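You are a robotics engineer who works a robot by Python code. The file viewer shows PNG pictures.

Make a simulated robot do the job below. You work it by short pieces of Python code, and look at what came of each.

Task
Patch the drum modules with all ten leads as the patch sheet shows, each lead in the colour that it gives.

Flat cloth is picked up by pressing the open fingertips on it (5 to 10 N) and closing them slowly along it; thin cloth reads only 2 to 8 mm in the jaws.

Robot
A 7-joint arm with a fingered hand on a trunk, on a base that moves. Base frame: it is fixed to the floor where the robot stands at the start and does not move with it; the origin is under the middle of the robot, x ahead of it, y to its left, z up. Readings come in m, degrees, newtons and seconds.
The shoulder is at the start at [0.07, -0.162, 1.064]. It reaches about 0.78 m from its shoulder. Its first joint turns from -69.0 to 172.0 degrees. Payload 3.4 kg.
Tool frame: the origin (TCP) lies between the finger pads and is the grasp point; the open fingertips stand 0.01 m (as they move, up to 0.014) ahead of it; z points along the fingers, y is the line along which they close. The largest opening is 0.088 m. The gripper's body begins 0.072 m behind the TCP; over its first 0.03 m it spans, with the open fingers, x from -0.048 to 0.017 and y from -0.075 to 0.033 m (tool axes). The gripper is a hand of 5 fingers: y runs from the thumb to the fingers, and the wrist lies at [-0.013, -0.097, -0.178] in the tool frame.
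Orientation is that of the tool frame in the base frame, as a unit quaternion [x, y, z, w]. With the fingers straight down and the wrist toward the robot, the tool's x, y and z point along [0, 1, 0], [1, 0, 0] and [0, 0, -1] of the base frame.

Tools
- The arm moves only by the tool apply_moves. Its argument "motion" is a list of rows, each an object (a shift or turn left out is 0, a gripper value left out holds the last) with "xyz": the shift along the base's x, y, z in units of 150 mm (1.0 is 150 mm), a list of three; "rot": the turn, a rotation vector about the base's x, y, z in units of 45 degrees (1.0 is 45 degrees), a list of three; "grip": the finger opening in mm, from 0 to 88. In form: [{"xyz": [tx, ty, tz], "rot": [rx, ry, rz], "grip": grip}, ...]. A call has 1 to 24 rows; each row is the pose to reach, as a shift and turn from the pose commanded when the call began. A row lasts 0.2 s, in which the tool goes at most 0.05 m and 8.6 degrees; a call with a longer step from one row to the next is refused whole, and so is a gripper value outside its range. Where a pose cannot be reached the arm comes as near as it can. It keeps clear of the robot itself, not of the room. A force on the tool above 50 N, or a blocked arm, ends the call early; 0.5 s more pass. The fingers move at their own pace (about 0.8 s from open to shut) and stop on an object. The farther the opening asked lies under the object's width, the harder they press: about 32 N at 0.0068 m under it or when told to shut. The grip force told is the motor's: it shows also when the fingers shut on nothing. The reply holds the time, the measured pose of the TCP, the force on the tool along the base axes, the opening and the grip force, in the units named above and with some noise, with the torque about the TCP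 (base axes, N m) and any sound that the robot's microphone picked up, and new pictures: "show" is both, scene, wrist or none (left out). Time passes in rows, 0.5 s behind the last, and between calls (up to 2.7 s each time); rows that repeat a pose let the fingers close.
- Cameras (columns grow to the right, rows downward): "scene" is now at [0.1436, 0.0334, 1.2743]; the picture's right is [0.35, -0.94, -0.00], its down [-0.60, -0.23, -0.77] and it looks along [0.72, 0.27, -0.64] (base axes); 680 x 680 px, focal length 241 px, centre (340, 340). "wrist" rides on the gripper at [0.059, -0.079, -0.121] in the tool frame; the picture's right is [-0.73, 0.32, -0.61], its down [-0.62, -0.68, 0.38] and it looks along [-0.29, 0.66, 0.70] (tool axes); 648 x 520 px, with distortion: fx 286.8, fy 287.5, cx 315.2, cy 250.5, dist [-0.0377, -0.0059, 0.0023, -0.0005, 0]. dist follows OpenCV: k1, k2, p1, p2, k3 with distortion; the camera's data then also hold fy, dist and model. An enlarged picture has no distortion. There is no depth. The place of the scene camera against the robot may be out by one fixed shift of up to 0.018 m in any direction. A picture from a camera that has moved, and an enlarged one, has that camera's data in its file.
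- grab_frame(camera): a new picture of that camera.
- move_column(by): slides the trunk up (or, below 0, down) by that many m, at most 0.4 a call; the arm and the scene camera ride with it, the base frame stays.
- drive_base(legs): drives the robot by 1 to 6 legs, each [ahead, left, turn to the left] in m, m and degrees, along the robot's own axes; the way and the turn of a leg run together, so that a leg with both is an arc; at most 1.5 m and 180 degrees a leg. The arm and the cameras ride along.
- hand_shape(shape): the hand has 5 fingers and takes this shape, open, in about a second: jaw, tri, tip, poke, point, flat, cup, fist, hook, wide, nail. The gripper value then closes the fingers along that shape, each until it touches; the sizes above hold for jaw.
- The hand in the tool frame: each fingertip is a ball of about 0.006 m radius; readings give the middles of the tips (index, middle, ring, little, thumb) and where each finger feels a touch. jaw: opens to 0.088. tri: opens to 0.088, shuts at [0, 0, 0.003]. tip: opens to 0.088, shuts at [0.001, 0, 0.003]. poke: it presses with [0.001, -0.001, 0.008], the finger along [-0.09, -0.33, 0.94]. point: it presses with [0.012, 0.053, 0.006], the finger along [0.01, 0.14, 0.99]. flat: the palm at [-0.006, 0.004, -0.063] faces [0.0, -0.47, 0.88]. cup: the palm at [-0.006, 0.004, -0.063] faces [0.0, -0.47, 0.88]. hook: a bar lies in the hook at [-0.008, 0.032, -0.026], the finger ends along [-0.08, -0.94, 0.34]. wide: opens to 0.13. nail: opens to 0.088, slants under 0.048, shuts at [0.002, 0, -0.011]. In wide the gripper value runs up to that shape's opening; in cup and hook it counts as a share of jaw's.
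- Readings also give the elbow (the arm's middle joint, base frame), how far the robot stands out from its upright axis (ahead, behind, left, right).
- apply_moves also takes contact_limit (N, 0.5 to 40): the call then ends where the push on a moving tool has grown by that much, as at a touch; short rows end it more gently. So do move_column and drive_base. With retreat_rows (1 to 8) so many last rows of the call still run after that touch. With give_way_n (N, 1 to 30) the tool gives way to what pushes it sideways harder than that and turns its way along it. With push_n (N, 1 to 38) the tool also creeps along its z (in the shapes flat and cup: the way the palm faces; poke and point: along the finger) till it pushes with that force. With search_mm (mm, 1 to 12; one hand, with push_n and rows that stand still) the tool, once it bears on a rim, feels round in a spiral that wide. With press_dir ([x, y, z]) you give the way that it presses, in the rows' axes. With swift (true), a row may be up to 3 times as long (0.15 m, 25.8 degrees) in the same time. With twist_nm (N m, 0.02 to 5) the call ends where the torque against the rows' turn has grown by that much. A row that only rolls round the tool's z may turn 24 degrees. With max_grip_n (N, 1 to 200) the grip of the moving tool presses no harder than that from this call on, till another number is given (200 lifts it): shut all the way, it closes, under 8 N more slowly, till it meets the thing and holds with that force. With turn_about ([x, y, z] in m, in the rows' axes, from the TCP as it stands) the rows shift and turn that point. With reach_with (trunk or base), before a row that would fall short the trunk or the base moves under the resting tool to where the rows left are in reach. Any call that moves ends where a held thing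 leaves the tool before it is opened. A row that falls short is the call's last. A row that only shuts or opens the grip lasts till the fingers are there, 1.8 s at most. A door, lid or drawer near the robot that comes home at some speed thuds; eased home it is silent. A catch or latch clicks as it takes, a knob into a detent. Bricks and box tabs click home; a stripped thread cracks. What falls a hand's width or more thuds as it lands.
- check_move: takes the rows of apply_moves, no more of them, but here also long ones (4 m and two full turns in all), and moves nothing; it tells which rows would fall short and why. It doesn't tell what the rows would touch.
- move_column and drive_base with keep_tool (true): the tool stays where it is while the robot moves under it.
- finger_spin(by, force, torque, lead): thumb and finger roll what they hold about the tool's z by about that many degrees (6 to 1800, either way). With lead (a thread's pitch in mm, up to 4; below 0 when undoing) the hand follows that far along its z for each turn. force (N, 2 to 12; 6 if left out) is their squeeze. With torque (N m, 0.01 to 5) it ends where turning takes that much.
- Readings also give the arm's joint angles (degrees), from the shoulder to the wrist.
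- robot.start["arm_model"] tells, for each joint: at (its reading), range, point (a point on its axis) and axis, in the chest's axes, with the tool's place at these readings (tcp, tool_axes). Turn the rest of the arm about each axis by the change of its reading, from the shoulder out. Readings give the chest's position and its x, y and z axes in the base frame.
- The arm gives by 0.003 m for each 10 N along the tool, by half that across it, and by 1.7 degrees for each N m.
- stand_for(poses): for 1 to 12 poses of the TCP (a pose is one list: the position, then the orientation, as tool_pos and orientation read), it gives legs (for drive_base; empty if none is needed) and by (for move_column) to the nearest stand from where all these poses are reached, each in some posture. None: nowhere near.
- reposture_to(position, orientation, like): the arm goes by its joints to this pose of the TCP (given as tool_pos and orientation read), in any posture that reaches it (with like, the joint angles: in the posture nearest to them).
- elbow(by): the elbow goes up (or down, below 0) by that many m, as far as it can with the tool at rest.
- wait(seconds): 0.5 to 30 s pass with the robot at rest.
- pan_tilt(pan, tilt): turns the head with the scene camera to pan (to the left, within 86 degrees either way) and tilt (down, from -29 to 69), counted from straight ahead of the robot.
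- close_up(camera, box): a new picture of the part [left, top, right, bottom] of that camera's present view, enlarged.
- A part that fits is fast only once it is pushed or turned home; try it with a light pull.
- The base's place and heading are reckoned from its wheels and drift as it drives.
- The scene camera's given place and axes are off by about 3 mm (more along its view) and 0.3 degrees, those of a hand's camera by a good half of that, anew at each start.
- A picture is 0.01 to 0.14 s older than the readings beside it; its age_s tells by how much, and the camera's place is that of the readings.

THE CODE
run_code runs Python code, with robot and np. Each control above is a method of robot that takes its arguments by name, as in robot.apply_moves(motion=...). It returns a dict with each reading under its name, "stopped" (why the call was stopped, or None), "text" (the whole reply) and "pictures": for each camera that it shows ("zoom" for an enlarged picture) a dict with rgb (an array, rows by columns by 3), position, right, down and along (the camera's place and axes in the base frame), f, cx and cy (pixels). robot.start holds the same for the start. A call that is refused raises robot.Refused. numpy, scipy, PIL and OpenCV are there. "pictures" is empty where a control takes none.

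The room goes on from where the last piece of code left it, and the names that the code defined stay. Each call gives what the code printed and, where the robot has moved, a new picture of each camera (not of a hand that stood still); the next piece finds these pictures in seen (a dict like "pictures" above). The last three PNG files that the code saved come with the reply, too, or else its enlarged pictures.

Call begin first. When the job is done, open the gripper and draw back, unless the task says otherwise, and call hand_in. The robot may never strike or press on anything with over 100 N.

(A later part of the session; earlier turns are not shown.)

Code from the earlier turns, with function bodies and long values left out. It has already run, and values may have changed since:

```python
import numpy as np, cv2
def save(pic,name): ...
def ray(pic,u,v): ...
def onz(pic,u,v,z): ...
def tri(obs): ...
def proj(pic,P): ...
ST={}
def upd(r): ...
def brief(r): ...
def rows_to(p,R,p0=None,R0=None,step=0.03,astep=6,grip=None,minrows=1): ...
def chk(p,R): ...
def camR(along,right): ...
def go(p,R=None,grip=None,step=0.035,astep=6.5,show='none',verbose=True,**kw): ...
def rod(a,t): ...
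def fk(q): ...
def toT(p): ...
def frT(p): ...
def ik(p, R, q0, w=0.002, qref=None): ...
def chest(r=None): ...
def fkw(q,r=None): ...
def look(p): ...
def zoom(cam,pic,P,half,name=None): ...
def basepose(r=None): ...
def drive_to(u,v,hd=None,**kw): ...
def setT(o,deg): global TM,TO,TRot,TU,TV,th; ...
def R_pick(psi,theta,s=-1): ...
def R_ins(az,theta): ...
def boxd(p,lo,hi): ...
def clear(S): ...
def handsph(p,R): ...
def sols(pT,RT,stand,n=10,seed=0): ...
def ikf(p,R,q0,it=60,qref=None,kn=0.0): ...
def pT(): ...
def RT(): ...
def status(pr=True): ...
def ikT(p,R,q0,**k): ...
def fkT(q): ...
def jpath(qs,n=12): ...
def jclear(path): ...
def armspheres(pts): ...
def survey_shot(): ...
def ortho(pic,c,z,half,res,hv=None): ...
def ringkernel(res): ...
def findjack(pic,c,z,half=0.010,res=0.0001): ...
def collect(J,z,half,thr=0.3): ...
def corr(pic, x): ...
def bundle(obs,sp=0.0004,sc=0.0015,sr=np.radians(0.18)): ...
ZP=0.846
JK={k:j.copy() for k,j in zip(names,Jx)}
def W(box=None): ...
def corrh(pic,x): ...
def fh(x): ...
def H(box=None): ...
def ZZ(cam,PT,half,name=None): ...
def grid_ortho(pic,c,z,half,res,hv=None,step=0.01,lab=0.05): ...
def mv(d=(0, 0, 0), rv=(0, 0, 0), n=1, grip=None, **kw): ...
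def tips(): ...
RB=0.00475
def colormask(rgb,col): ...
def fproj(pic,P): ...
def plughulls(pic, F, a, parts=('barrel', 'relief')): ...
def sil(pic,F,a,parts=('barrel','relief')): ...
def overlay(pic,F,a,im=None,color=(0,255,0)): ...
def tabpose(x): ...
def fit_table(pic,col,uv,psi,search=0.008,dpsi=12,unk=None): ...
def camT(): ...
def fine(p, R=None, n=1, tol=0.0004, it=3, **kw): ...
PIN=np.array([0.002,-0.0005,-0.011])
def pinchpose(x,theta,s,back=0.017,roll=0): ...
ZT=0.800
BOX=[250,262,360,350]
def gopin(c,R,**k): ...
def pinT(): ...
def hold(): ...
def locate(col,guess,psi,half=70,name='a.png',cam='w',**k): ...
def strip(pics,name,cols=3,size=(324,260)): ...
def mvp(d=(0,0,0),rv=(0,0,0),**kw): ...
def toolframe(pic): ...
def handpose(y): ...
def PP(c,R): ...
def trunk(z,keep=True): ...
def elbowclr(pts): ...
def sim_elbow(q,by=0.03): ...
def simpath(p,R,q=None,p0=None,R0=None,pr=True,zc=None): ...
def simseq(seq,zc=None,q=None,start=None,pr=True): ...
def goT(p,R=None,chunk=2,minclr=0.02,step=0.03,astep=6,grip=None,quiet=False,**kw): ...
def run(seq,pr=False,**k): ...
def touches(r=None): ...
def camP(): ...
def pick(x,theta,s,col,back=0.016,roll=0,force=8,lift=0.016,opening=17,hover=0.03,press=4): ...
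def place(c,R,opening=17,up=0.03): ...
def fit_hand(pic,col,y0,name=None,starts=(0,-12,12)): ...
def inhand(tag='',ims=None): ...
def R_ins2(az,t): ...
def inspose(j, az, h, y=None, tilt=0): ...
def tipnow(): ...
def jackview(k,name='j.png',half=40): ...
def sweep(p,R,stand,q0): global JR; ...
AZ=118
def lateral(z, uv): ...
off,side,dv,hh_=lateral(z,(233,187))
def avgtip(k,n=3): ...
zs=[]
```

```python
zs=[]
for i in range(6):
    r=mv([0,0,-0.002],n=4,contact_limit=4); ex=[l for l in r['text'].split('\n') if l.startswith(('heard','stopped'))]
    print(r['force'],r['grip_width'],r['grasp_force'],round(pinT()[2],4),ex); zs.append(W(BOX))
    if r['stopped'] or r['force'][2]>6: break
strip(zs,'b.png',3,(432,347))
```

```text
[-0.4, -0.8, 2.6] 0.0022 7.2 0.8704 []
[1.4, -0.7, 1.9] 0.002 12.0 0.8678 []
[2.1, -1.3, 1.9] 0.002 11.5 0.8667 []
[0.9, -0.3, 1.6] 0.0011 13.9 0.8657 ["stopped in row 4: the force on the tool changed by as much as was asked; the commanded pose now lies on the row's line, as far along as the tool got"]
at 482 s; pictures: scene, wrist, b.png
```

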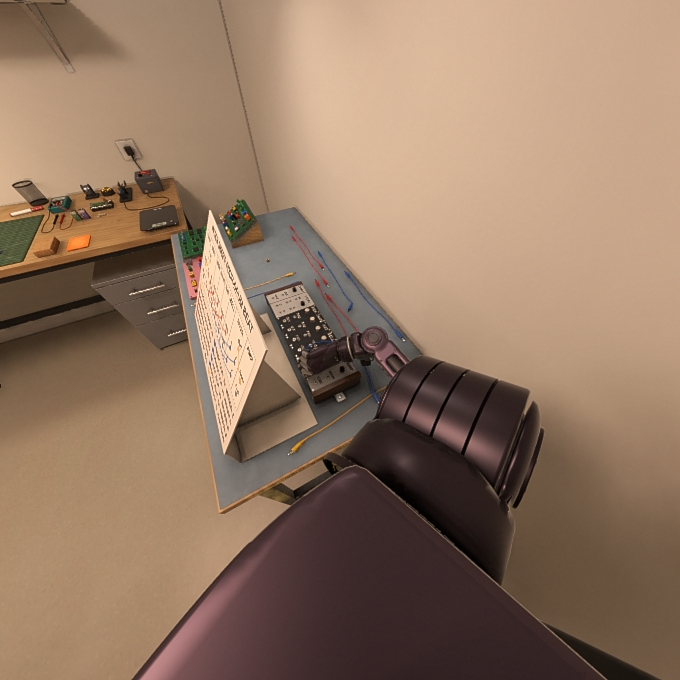

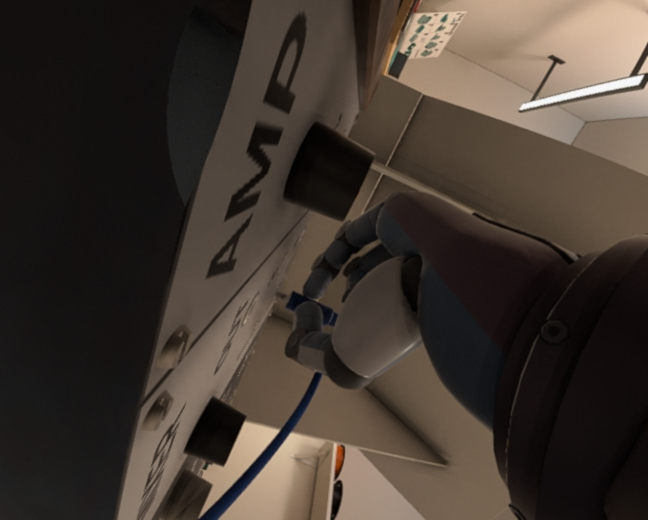

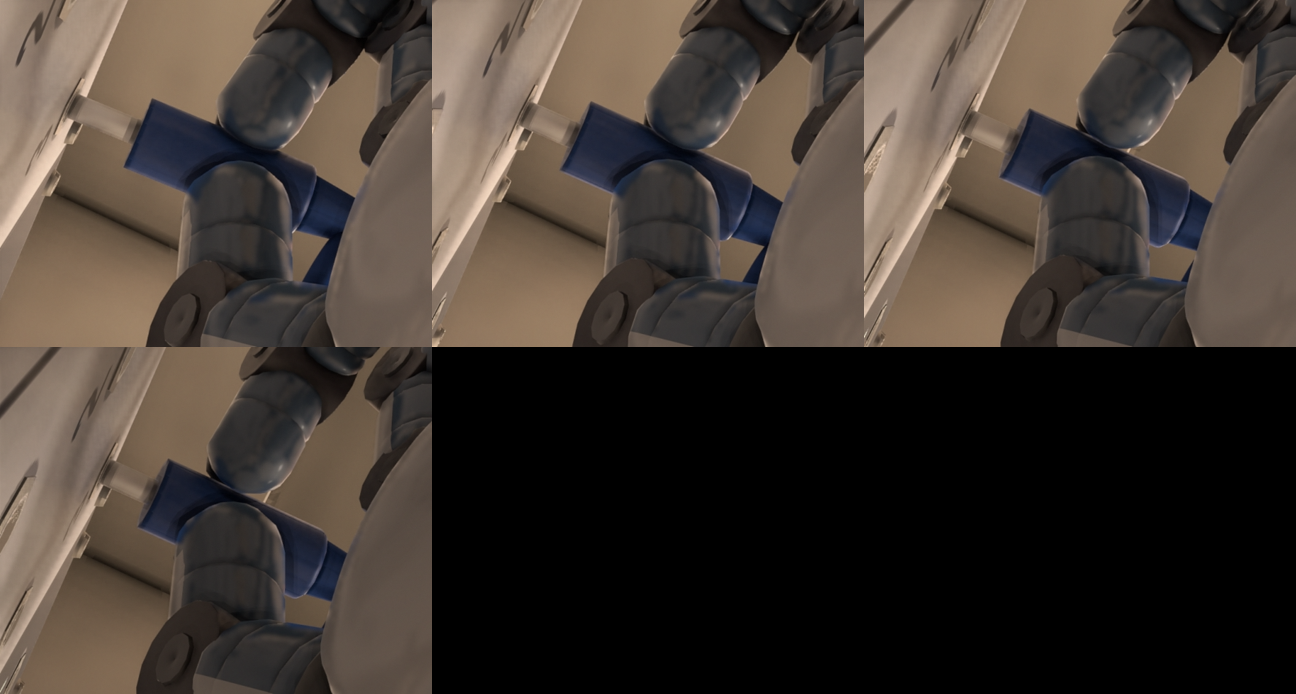

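```python
r=mv(grip=16,n=2,max_grip_n=5); z1=W(BOX)
r=mv([0,0,0.008],n=3); z2=W(BOX); brief(r)
strip([z1,z2],'a.png',2,(648,520))
```

```text
t 484.4 pos [0.6287, 0.1374, 0.869] q [0.737, -0.388, -0.49, -0.257] F [0.1, -0.4, -0.4] T [0.01, 0.0, -0.03] grip 0.0164 0.1 stop None J [-19.9, 23.7, 25.7, 108.4, 94.7, -63.1, -146.8]
  EXTRA ["joints allow a turn about the tool's z of: [90.0, -110.0]", 'stops so far: 1, the hardest at 54 N']
at 484 s; pictures: scene, wrist, a.png
```

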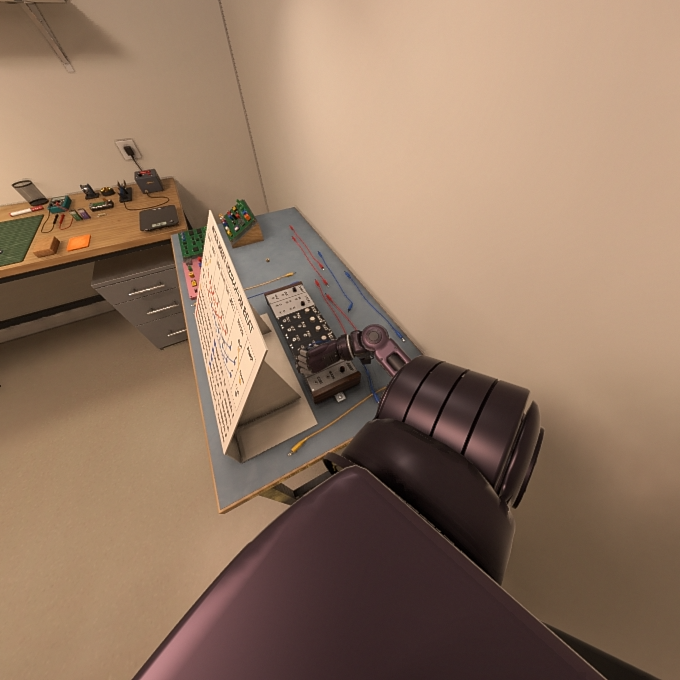

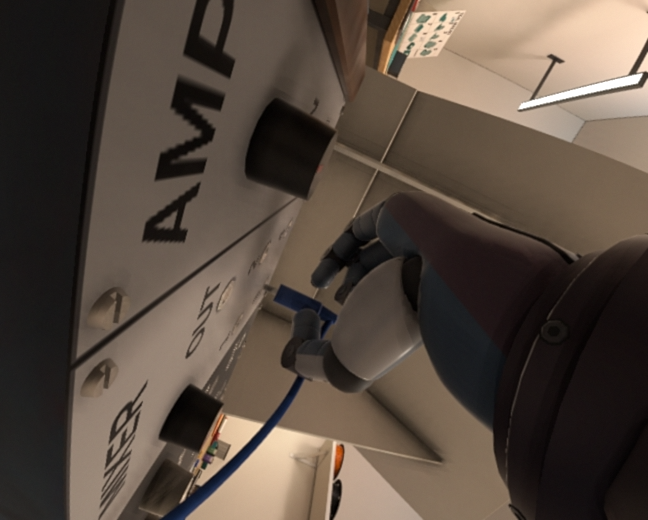

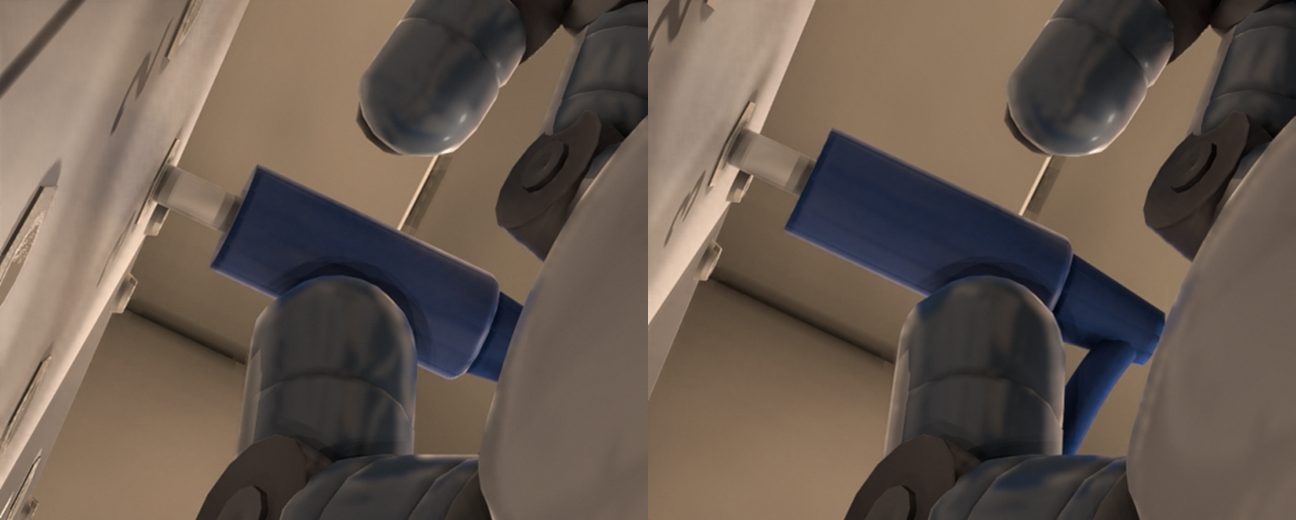

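```python
hdir=np.array([np.cos(np.radians(AZ)),np.sin(np.radians(AZ)),0])
r=mv(hdir*0.0055+[0,0,0.0005],n=2)
r=mvp(rv=[0,0,9],n=3); z1=W(BOX)
r=mv(grip=0,n=8,max_grip_n=5,give_way_n=1.5); brief(r); hold()
ST['y']=np.array([-67,0,0.018,-0.001,-0.0012]); ims=[]; inhand('',ims)
strip([z1,ims[0]],'a.png',2,(648,520))
```

```text
t 488.7 pos [0.623, 0.1394, 0.8704] q [0.767, -0.329, -0.508, -0.217] F [-0.1, -0.1, 0.6] T [0.0, 0.03, -0.02] grip 0.004 4.8 stop None J [-16.0, 29.6, 22.4, 102.0, 101.2, -69.2, -151.9]
  EXTRA ['mean force: [-0.37, -0.08, 0.29]', 'touch: [[0.0038, 0.0036, -0.0109], -, -, -, [0.0017, -0.0068, -0.0123]]', "joints allow a turn about the tool's z of: [110.0, -160.0]", 'stops so far: 1, the hardest at 54 N']
grip 0.004 4.8 [0.0039, 0.006, -0.0104] [0.0028, -0.0124, -0.0116] ['touch: [[0.0038, 0.0036, -0.0109], -, -, -, [0.0017, -0.0068, -0.0123]]']
 hand [-61.3   1.3  19.7  -1.7  -0.8] grip 0.004 4.8 pinch [0.279 0.224 0.873]
at 489 s; pictures: scene, wrist, a.png
```

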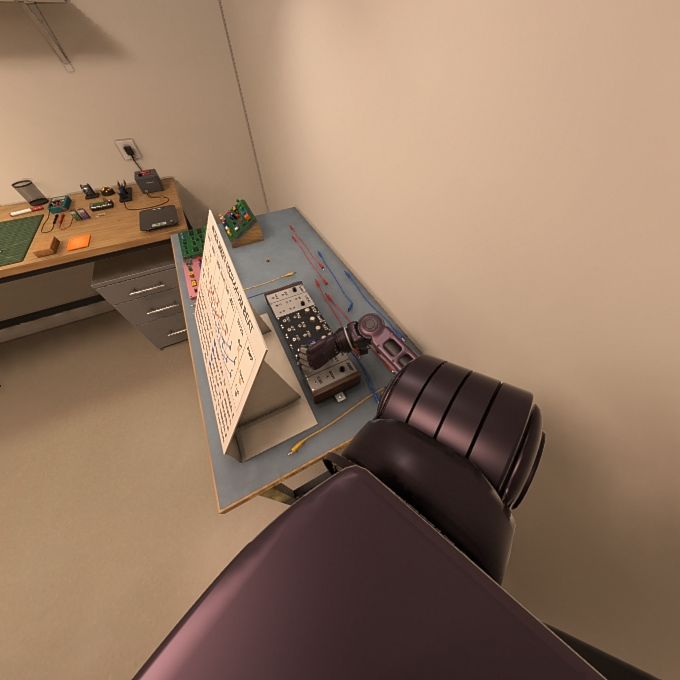

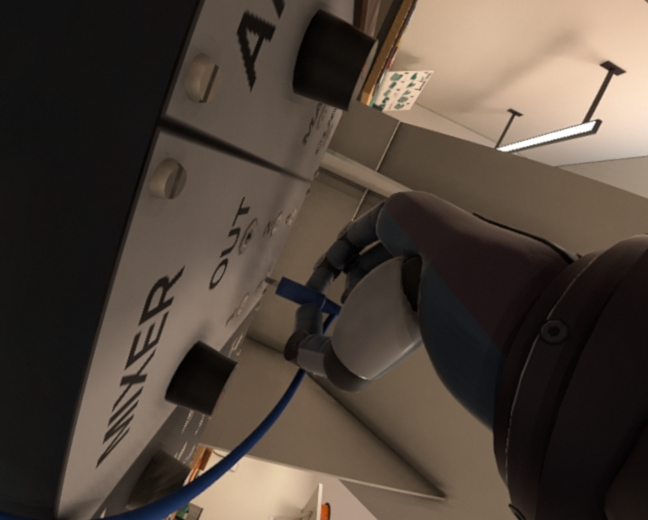

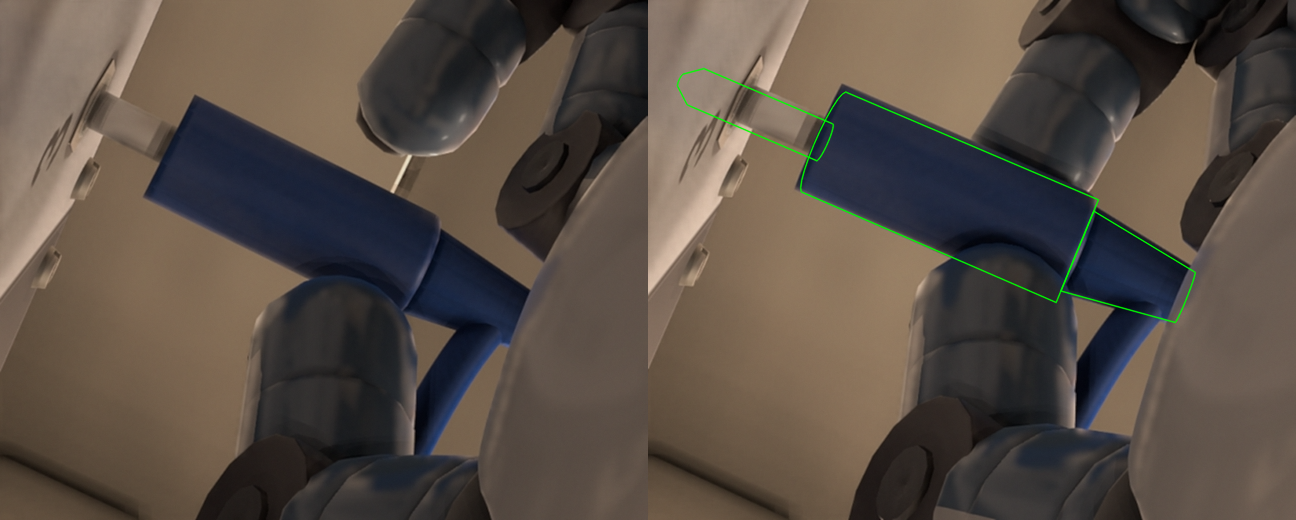

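```python
r=mv(grip=0,n=6,max_grip_n=14); hold()
zs=[]
for i in range(9):
    r=mv([0,0,-0.0015],n=3,contact_limit=8); ex=[l for l in r['text'].split('\n') if l.startswith(('heard','stopped'))]
    print(r['force'],r['grip_width'],r['grasp_force'],round(pinT()[2],4),ex); zs.append(W(BOX))
    if r['stopped'] or r['force'][2]>11: break
strip(zs,'b.png',3,(432,347))
```

```text
grip 0.0029 13.8 [0.0032, 0.0063, -0.0097] [0.002, -0.0106, -0.0113] ['touch: [[0.0027, 0.0028, -0.0113], -, -, -, [0.0023, -0.0069, -0.012]]']
[0.2, 0.3, 2.4] 0.0029 14.3 0.872 []
[-0.4, 0.3, 4.7] 0.003 13.9 0.8713 []
[-0.3, 1.1, 6.4] 0.003 14.4 0.8694 []
[-0.3, 0.8, 8.7] 0.0027 13.7 0.8693 []
[-0.6, 1.3, 9.1] 0.0027 14.1 0.8691 []
[0.4, 2.1, 11.5] 0.0026 14.0 0.869 []
at 495 s; pictures: scene, wrist, b.png
```

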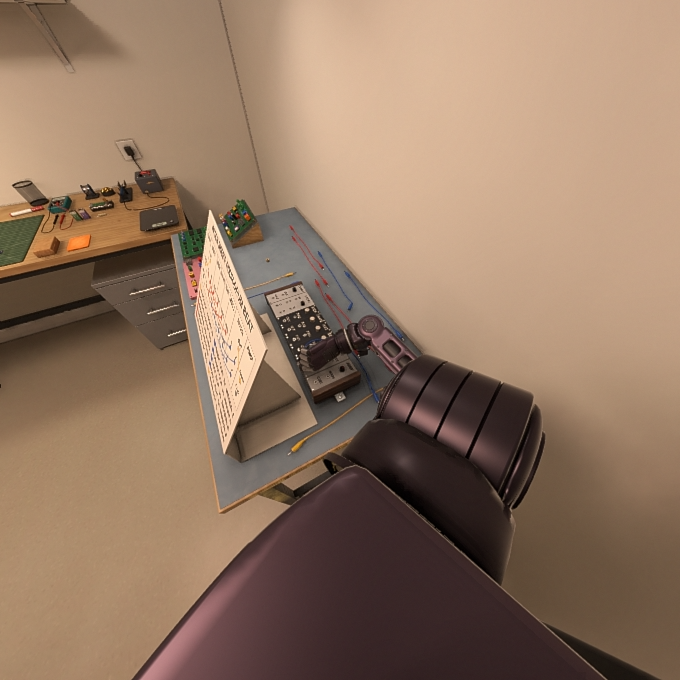

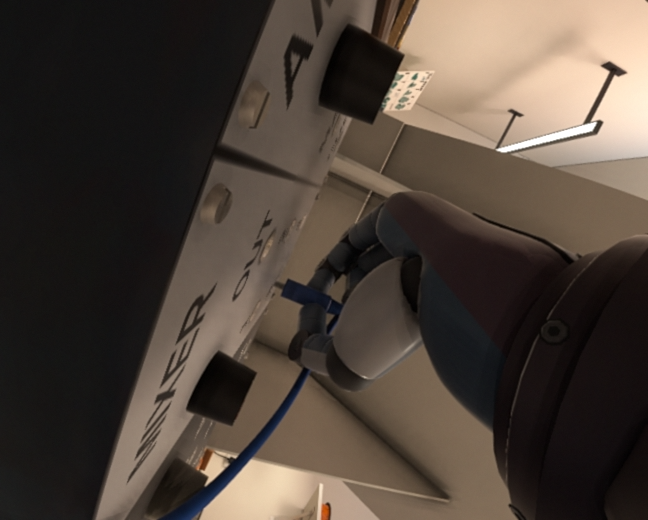

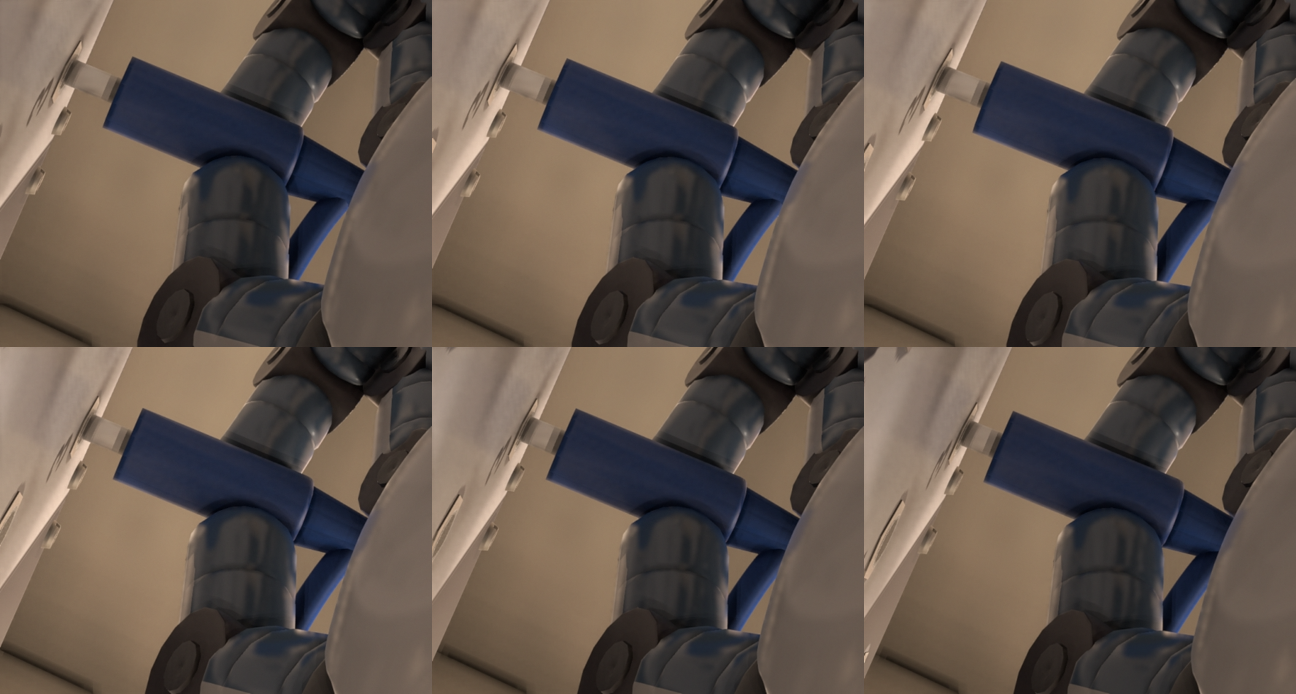

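```python
r=upd(robot.wait(seconds=1)); brief(r)
zs=[]
for i in range(6):
    r=mv([0,0,-0.0015],n=3,contact_limit=8); ex=[l for l in r['text'].split('\n') if l.startswith(('heard','stopped'))]
    print(r['force'],r['wrist_torque'],r['grip_width'],r['grasp_force'],round(pinT()[2],4),ex); zs.append(W(BOX))
    if r['stopped'] or r['force'][2]>17 or ex or np.linalg.norm(r['wrist_torque'])>0.35: break
strip(zs,'b.png',3,(432,347))
```

```text
t 496.3 pos [0.6228, 0.1399, 0.8665] q [0.766, -0.327, -0.509, -0.217] F [1.2, 1.5, 10.6] T [-0.06, -0.08, 0.01] grip 0.0026 14.2 stop None J [-15.7, 29.2, 22.1, 100.8, 101.2, -69.2, -153.1]
  EXTRA ['mean force: [0.11, 1.08, 9.86]', 'touch: [[0.0029, 0.0023, -0.0116], -, -, -, [0.0013, -0.0067, -0.0124]]', 'stops so far: 1, the hardest at 54 N']
[-1.1, 0.5, 10.1] [-0.09, -0.05, -0.03] 0.0032 13.6 0.8664 []
[0.0, 1.3, 8.5] [-0.08, -0.04, 0.0] 0.0032 14.0 0.8654 []
[0.8, 1.6, 8.7] [-0.07, -0.04, -0.01] 0.003 14.1 0.8622 ['heard: snap']
at 499 s; pictures: scene, wrist, b.png
```

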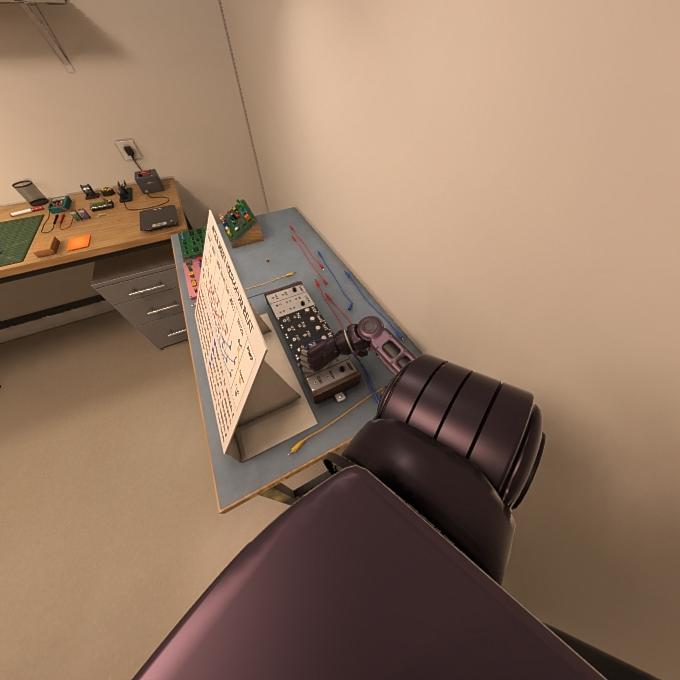

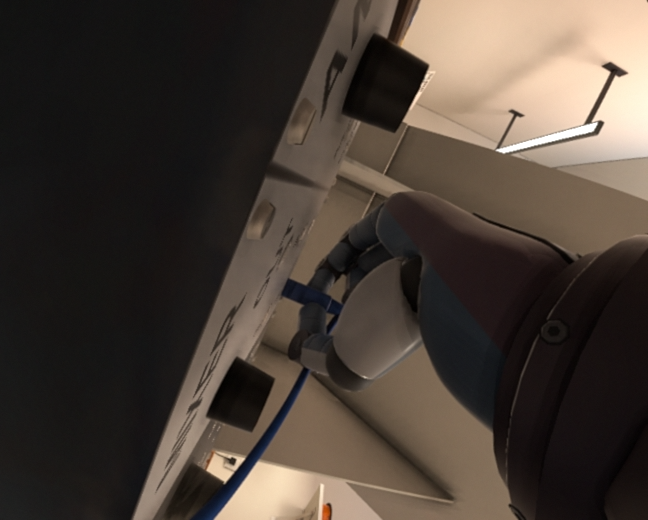

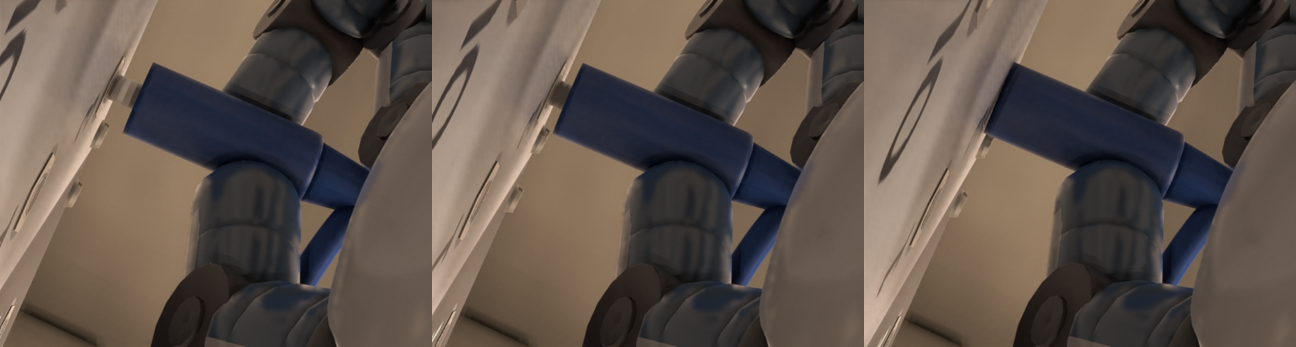

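```python
def unload():
    for i in range(5):
        f=ST['r']['force'][2]
        if f<1.5: break
        mv([0,0,min(0.004,f*0.00045)],n=2)
    print('unloaded',ST['r']['force'])
unload(); save(W(BOX),'a.png')
r=mv(grip=16,n=2,max_grip_n=5)
r=mv([0,0,0.008],n=2)
hd=np.array([np.cos(np.radians(127)),np.sin(np.radians(127)),0])
r=mv(-hd*0.025+[0,0,0.03],n=4); r=mv([0,0,0.04],n=4); brief(r); status()
hh=ZZ('h',[0.36,0.2,0.85],80,'b.png')
```

```text
unloaded [0.4, 1.5, 0.8]
t 504.4 pos [0.6388, 0.1233, 0.9415] q [0.766, -0.328, -0.508, -0.217] F [-0.5, 0.0, -0.8] T [-0.01, -0.02, 0.0] grip 0.0166 0.0 stop None J [-23.6, 36.3, 29.2, 115.6, 106.1, -66.3, -140.7]
  EXTRA ["joints allow a turn about the tool's z of: [190.0, -100.0]", 'stops so far: 1, the hardest at 54 N']
TCP [0.2858 0.2147 0.9415] elbow [ 0.5174 -0.1077  0.9794] J [ -24.   36.   29.  116.  106.  -66. -141.] 
   arm {'wall': 0.03, 'table': 0.133, 'case': 0.136, 'sheet': 0.15, 'lamp': 0.424} hand {'wall': 0.111, 'table': 0.115, 'case': 0.077, 'sheet': 0.056, 'lamp': 0.622}
at 504 s; pictures: scene, wrist, a.png, b.png
```

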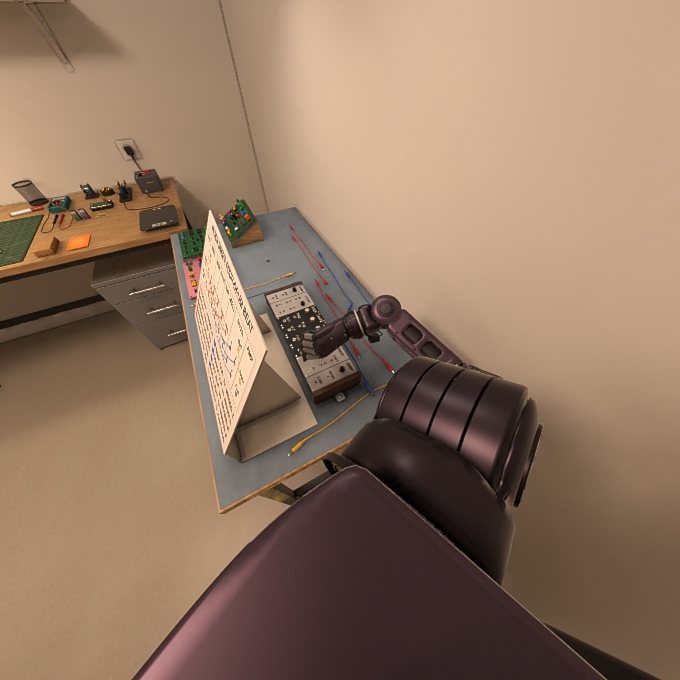

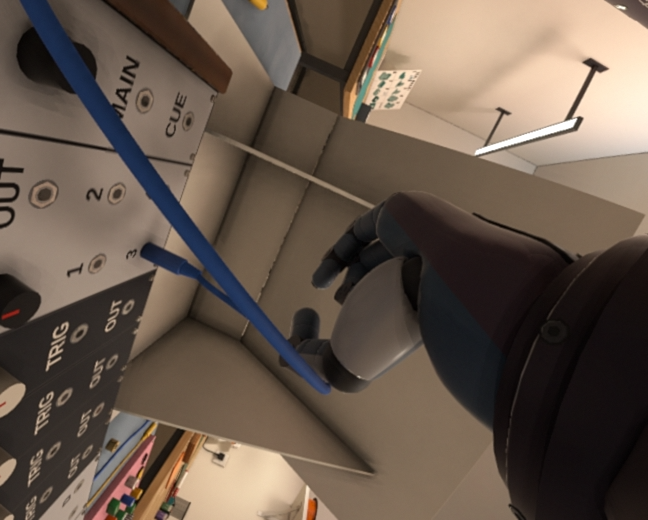

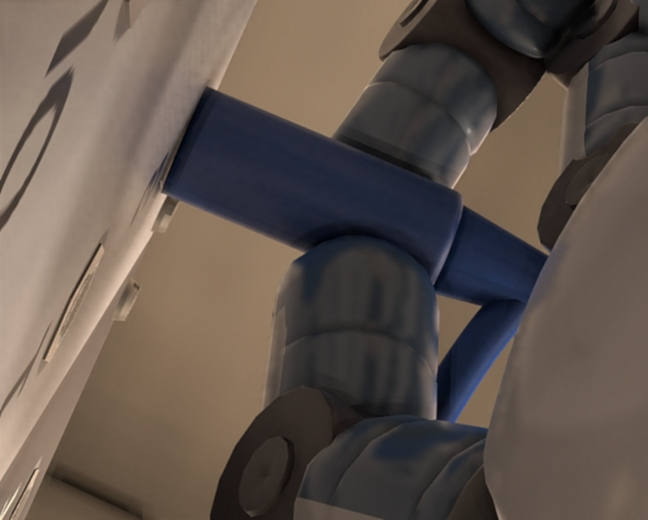

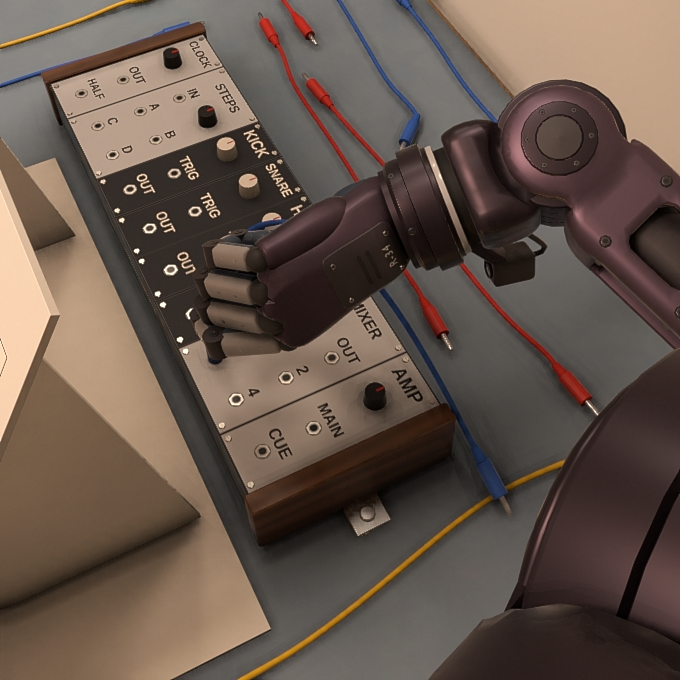

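```python
r=upd(robot.elbow(by=-0.03)); status()
c=pinT()
run([PP(c+[0.005,-0.005,-0.01],R_ins2(115,45)),PP(c+[0.02,-0.03,-0.005],R_ins2(110,25))],pr=True,astep=5)
hh=ZZ('h',[0.36,0.2,0.85],80,'b.png')
```

```text
TCP [0.2863 0.2141 0.9411] elbow [ 0.4861 -0.108   0.9539] J [ -19.   29.   33.  115.  101.  -76. -139.] 
   arm {'wall': 0.061, 'table': 0.114, 'case': 0.129, 'sheet': 0.151, 'lamp': 0.424} hand {'wall': 0.11, 'table': 0.115, 'case': 0.077, 'sheet': 0.056, 'lamp': 0.623}
[0.294 0.209 0.927] [ -16.   33.   31.  123.   83.  -79. -105.] err 0.0 arm {'wall': 0.049} hand {}
[0.311 0.182 0.929] [-19.  47.  26. 125.  86. -81. -81.] err 0.0 arm {'wall': 0.005} hand {}
Traceback (most recent call last):
  File "code89", line 4, in <module>
    run([PP(c+[0.005,-0.005,-0.01],R_ins2(115,45)),PP(c+[0.02,-0.03,-0.005],R_ins2(110,25))],pr=True,astep=5)
    ~~~^^^^^^^^^^^^^^^^^^^^^^^^^^^^^^^^^^^^^^^^^^^^^^^^^^^^^^^^^^^^^^^^^^^^^^^^^^^^^^^^^^^^^^^^^^^^^^^^^^^^^^
  File "code64", line 56, in run
    if not simseq(seq,pr=pr): raise RuntimeError('path check failed')
                              ^^^^^^^^^^^^^^^^^^^^^^^^^^^^^^^^^^^^^^^
RuntimeError: path check failed
at 508 s; pictures: scene, wrist
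```

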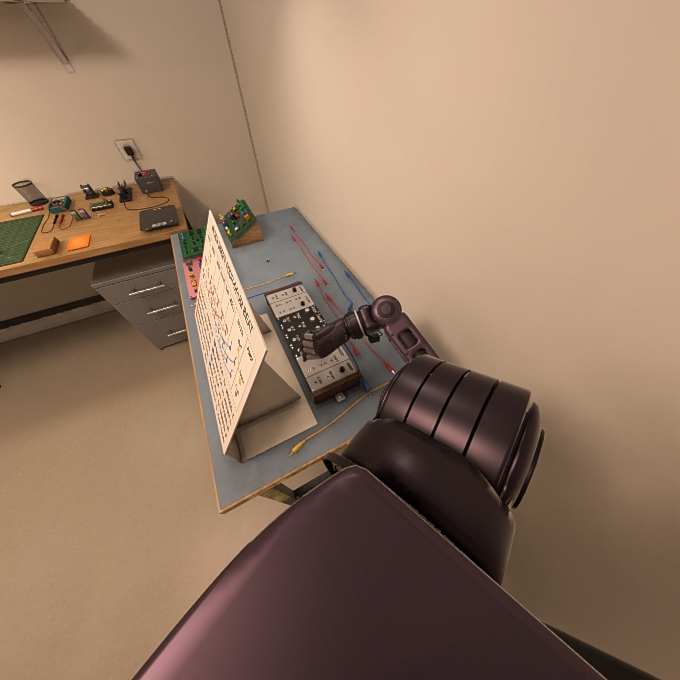

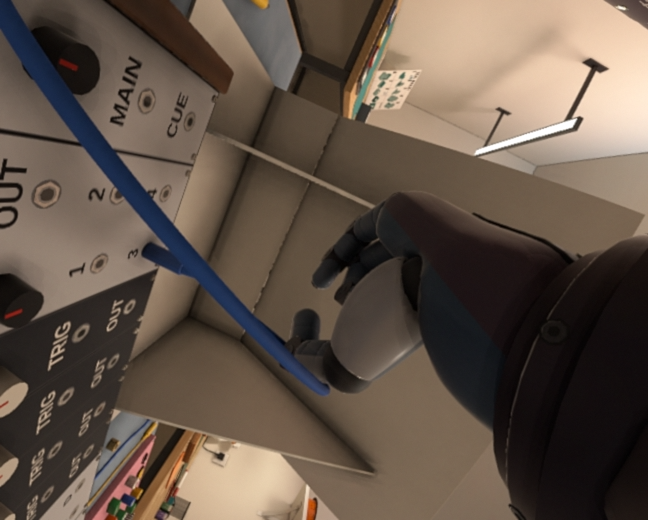

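```python
trunk(1.31)
c=pinT()
run([PP(c+[0.005,-0.005,-0.005],R_ins2(108,45)),PP(c+[0.02,-0.02,0.0],R_ins2(90,20))],pr=True,astep=5)
hh=ZZ('h',[0.36,0.2,0.85],80,'b.png')
```

```text
TCP [0.2863 0.2136 0.9411] elbow [ 0.4558 -0.1179  1.0331] J [ -17.   23.   28.   99.   99.  -76. -158.] 
   arm {'wall': 0.091, 'table': 0.17, 'case': 0.138, 'sheet': 0.179, 'lamp': 0.33} hand {'wall': 0.11, 'table': 0.115, 'case': 0.077, 'sheet': 0.056, 'lamp': 0.623}
[0.295 0.209 0.932] [ -21.   25.   24.  114.   76.  -67. -116.] err 0.0 arm {} hand {}
[0.313 0.191 0.934] [-17.  28.  23. 118.  64. -79. -76.] err 0.0 arm {} hand {}
TCP [0.3139 0.1903 0.933 ] elbow [ 0.4733 -0.1076  1.0456] J [-17.  28.  24. 118.  63. -79. -77.] 
   arm {'wall': 0.074, 'table': 0.2, 'case': 0.201, 'sheet': 0.153, 'lamp': 0.328} hand {'wall': 0.159, 'table': 0.125, 'case': 0.079, 'sheet': 0.063, 'lamp': 0.54}
at 520 s; pictures: scene, wrist, b.png
```

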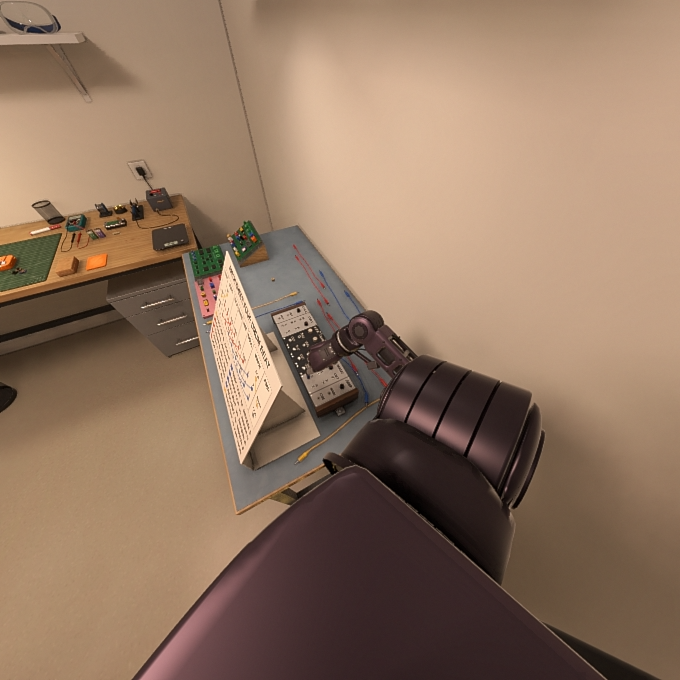

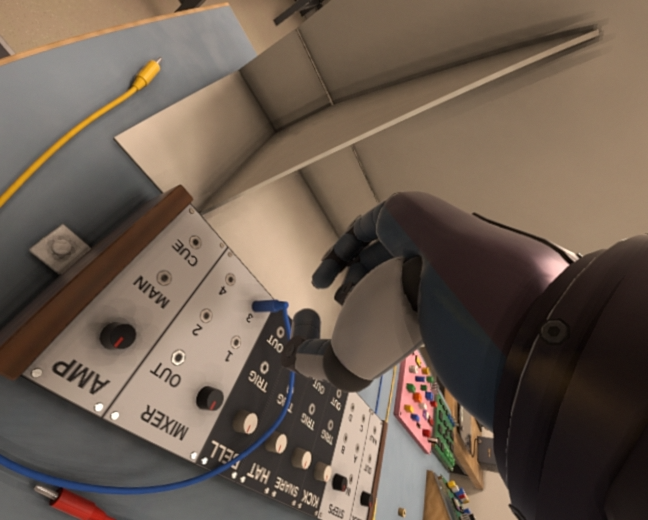

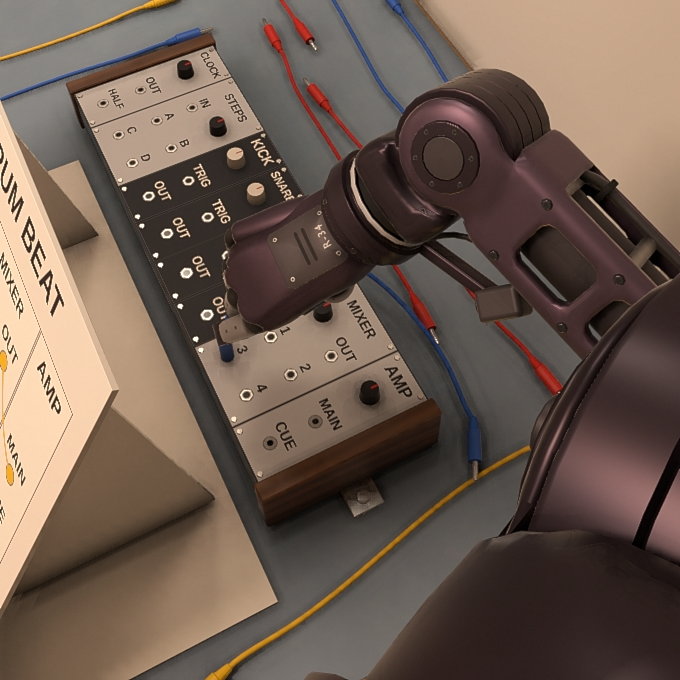

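```python
trunk(1.38)
g=toT(onz(hh,475,462,ZT+RB)); print(g)
Rq=R_pick(-125,85,+1)
run([PP([0.38,0.15,0.94],R_pick(-105,100,1)),PP([0.43,0.12,0.90],Rq)],pr=True)
x,qv=locate('b',g[:2],-115,half=110,search=0.012)
```

```text
TCP [0.3142 0.1913 0.9332] elbow [ 0.4544 -0.119   1.1036] J [-18.  24.  20. 106.  61. -71. -88.] 
   arm {'wall': 0.093, 'table': 0.245, 'case': 0.213, 'sheet': 0.152, 'lamp': 0.264} hand {'wall': 0.159, 'table': 0.125, 'case': 0.079, 'sheet': 0.063, 'lamp': 0.54}
[0.4119 0.0906 0.8048]
[0.381 0.154 0.93 ] [-25.  24.  30. 106.  65. -74. -78.] err 0.0 arm {} hand {}
[0.43  0.121 0.889] [-24.  18.  41.  94.  65. -78. -72.] err 0.0 arm {'wall': 0.044} hand {}
TCP [0.4289 0.123  0.8894] elbow [ 0.4554 -0.1615  1.1107] J [-24.  19.  40.  94.  66. -77. -71.] 
   arm {'wall': 0.046, 'table': 0.221, 'case': 0.211, 'sheet': 0.217, 'lamp': 0.26} hand {'wall': 0.045, 'table': 0.081, 'case': 0.04, 'sheet': 0.183, 'lamp': 0.58}
plug [   0.4128    0.0897 -129.974 ] fit 0.91
at 531 s; pictures: scene, wrist, a.png
```

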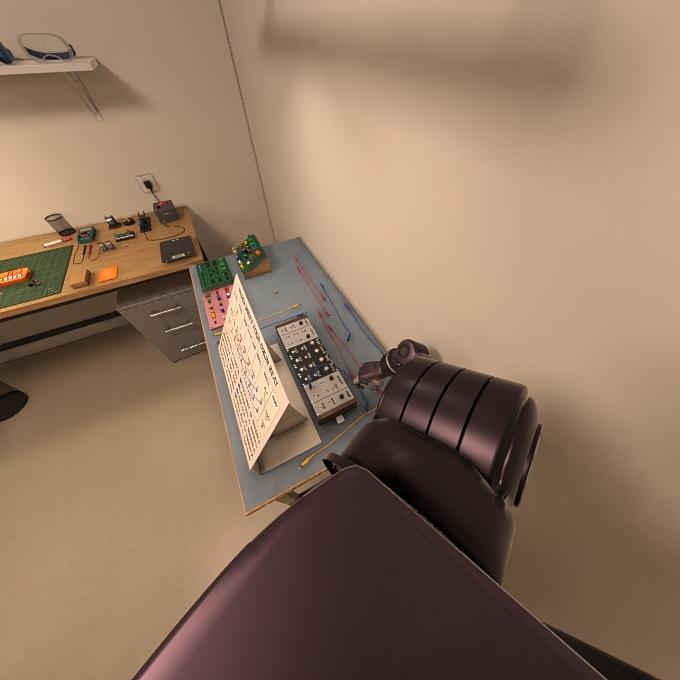

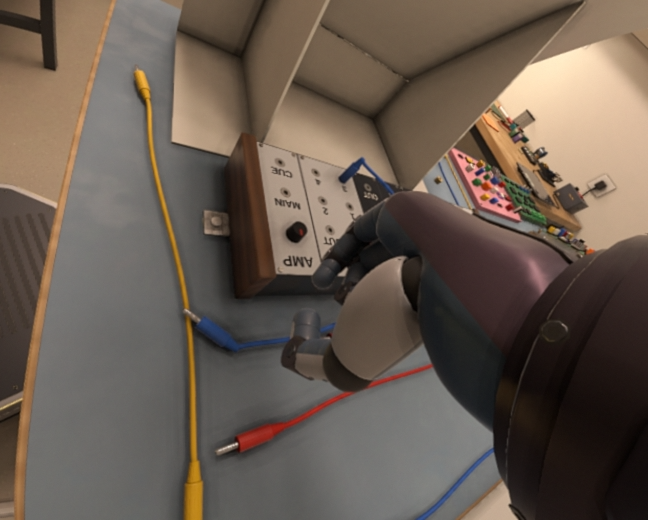

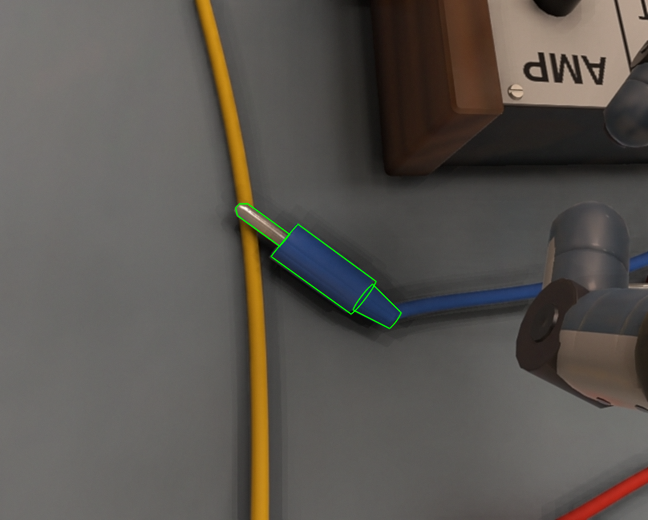

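```python
import inspect
names=[n for n,v in list(globals().items()) if callable(v) and getattr(v,'__module__',None) in ('__main__',None,'builtins') and hasattr(v,'__code__')]
print(names)
print(JK)
print(PIN)
status()
```

```text
['save', 'ray', 'onz', 'tri', 'proj', 'upd', 'brief', 'rows_to', 'chk', 'camR', 'go', 'rod', 'fk', 'toT', 'frT', 'ik', 'chest', 'fkw', 'look', 'zoom', 'basepose', 'drive_to', 'setT', 'R_pick', 'R_ins', 'boxd', 'armspheres', 'clear', 'handsph', 'sols', 'ikf', 'pT', 'RT', 'status', 'simpath', 'goT', 'ikT', 'fkT', 'jpath', 'jclear', 'survey_shot', 'ortho', 'ringkernel', 'findjack', 'collect', 'corr', 'bundle', 'W', 'corrh', 'fh', 'H', 'ZZ', 'grid_ortho', 'mv', 'tips', 'colormask', 'fproj', 'plughulls', 'sil', 'overlay', 'tabpose', 'fit_table', 'camT', 'pinchpose', 'fine', 'simseq', 'gopin', 'pinT', 'hold', 'locate', 'strip', 'mvp', 'toolframe', 'handpose', 'fit_hand', 'PP', 'trunk', 'run', 'elbowclr', 'sim_elbow', 'touches', 'camP', 'pick', 'place', 'inhand', 'R_ins2', 'inspose', 'tipnow', 'jackview', 'sweep', 'lateral', 'avgtip', 'unload']
save (pic, name)
ray (pic, u, v)
onz (pic, u, v, z)
tri (obs)
proj (pic, P)
upd (r)
brief (r)
rows_to (p, R, p0=None, R0=None, step=0.03, astep=6, grip=None, minrows=1)
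chk (p, R)
camR (along, right)
go (p, R=None, grip=None, step=0.035, astep=6.5, show='none', verbose=True, **kw)
rod (a, t)
fk (q)
toT (p)
frT (p)
ik (p, R, q0, w=0.002, qref=None)
chest (r=None)
fkw (q, r=None)
look (p)
zoom (cam, pic, P, half, name=None)
basepose (r=None)
drive_to (u, v, hd=None, **kw)
setT (o, deg)
R_pick (psi, theta, s=-1)
R_ins (az, theta)
boxd (p, lo, hi)
armspheres (pts)
clear (S)
handsph (p, R)
sols (pT, RT, stand, n=10, seed=0)
ikf (p, R, q0, it=60, qref=None, kn=0.0)
pT ()
RT ()
status (pr=True)
simpath (p, R, q=None, p0=None, R0=None, pr=True, zc=None)
goT (p, R=None, chunk=2, minclr=0.02, step=0.03, astep=6, grip=None, quiet=False, **kw)
ikT (p, R, q0, **k)
fkT (q)
jpath (qs, n=12)
jclear (path)
survey_shot ()
ortho (pic, c, z, half, res, hv=None)
ringkernel (res)
findjack (pic, c, z, half=0.01, res=0.0001)
collect (J, z, half, thr=0.3)
corr (pic, x)
bundle (obs, sp=0.0004, sc=0.0015, sr=np.float64(0.003141592653589793))
W (box=None)
corrh (pic, x)
fh (x)
H (box=None)
ZZ (cam, PT, half, name=None)
grid_ortho (pic, c, z, half, res, hv=None, step=0.01, lab=0.05)
mv (d=(0, 0, 0), rv=(0, 0, 0), n=1, grip=None, **kw)
tips ()
colormask (rgb, col)
fproj (pic, P)
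plughulls (pic, F, a, parts=('barrel', 'relief'))
sil (pic, F, a, parts=('barrel', 'relief'))
overlay (pic, F, a, im=None, color=(0, 255, 0))
tabpose (x)
fit_table (pic, col, uv, psi, search=0.008, dpsi=12, unk=None)
camT ()
pinchpose (x, theta, s, back=0.017, roll=0)
fine (p, R=None, n=1, tol=0.0004, it=3, **kw)
simseq (seq, zc=None, q=None, start=None, pr=True)
gopin (c, R, **k)
pinT ()
hold ()
locate (col, guess, psi, half=70, name='a.png', cam='w', **k)
strip (pics, name, cols=3, size=(324, 260))
mvp (d=(0, 0, 0), rv=(0, 0, 0), **kw)
toolframe (pic)
handpose (y)
fit_hand (pic, col, y0, name=None, starts=(0, -12, 12))
PP (c, R)
trunk (z, keep=True)
run (seq, pr=False, **k)
elbowclr (pts)
sim_elbow (q, by=0.03)
touches (r=None)
camP ()
place (c, R, opening=17, up=0.03)
inhand (tag='', ims=None)
R_ins2 (az, t)
inspose (j, az, h, y=None, tilt=0)
tipnow ()
jackview (k, name='j.png', half=40)
sweep (p, R, stand, q0)
lateral (z, uv)
avgtip (k, n=3)
unload ()
{'HALF': array([0.2809, 0.4986]), 'COUT': array([0.3147, 0.499 ]), 'IN': array([0.347 , 0.4593]), 'A': array([0.315 , 0.4591]), 'C': array([0.2812, 0.4588]), 'B': array([0.3152, 0.4253]), 'D': array([0.2815, 0.4249]), 'KT': array([0.3156, 0.3869]), 'KO': array([0.2818, 0.3866]), 'ST': array([0.3159, 0.3462]), 'SO': array([0.2821, 0.3459]), 'HT': array([0.3163, 0.3053]), 'HO': array([0.2825, 0.305 ]), 'BT': array([0.3167, 0.2646]), 'BO': array([0.2829, 0.2642]), '1': array([0.317 , 0.2264]), '3': array([0.2832, 0.2261]), '2': array([0.3173, 0.1925]), '4': array([0.2835, 0.1923]), 'MO': array([0.3492, 0.1927]), 'MAIN': array([0.3177, 0.1528]), 'CUE': array([0.2839, 0.1526])}
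[ 0.002  -0.0005 -0.011 ]
TCP [0.4289 0.123  0.8894] elbow [ 0.4554 -0.1615  1.1107] J [-24.  19.  40.  94.  66. -77. -71.] 
   arm {'wall': 0.046, 'table': 0.221, 'case': 0.211, 'sheet': 0.217, 'lamp': 0.26} hand {'wall': 0.045, 'table': 0.081, 'case': 0.04, 'sheet': 0.183, 'lamp': 0.58}
at 531 s; pictures: none, as the robot has not moved
```

```python
save(W(),'w.png'); h=H(); save(h,'h.png'); ZZ('h',[0.36,0.3,0.83],130,'hz.png'); print(ST['r']['text'])
```

```text
clock: 530.8
tool_pos: [0.7915, 0.0487, 0.8894]
orientation: [-0.509, 0.859, -0.022, -0.04]
force: [-0.4, -0.1, -0.3]
wrist_torque: [-0.02, -0.01, 0.01]
grip_width: 0.016
grasp_force: 0.0
shape: nail
fingertips: [[0.0021, 0.0136, -0.0098], [-0.007, -0.0031, -0.04], [-0.021, -0.0061, -0.0459], [-0.0303, -0.0068, -0.0517], [0.0022, -0.0144, -0.0109]]
joint angles: [-24.3, 18.7, 39.5, 93.7, 65.9, -76.6, -71.0]
elbow: [0.849, -0.2283, 1.1086]
joints allow a turn about the tool's z of: [70.0, -210.0]
trunk travel left (down, up): [-0.867, 0.073]
robot x, y, heading: [0.5965, -0.3472, 120.1]
stands out: [0.289, 0.261, 0.261, 0.501]
chest position: [0.5971, -0.3445, 1.3814]
chest axes: [[-0.5004, 0.8658, 0.0007], [-0.8658, -0.5004, 0.0022], [0.0022, 0.0005, 1.0]]
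head pan, tilt: [-50.5, 52.9]
stops so far: 1, the hardest at 54 N
at 531 s; pictures: w.png, h.png, hz.png
```

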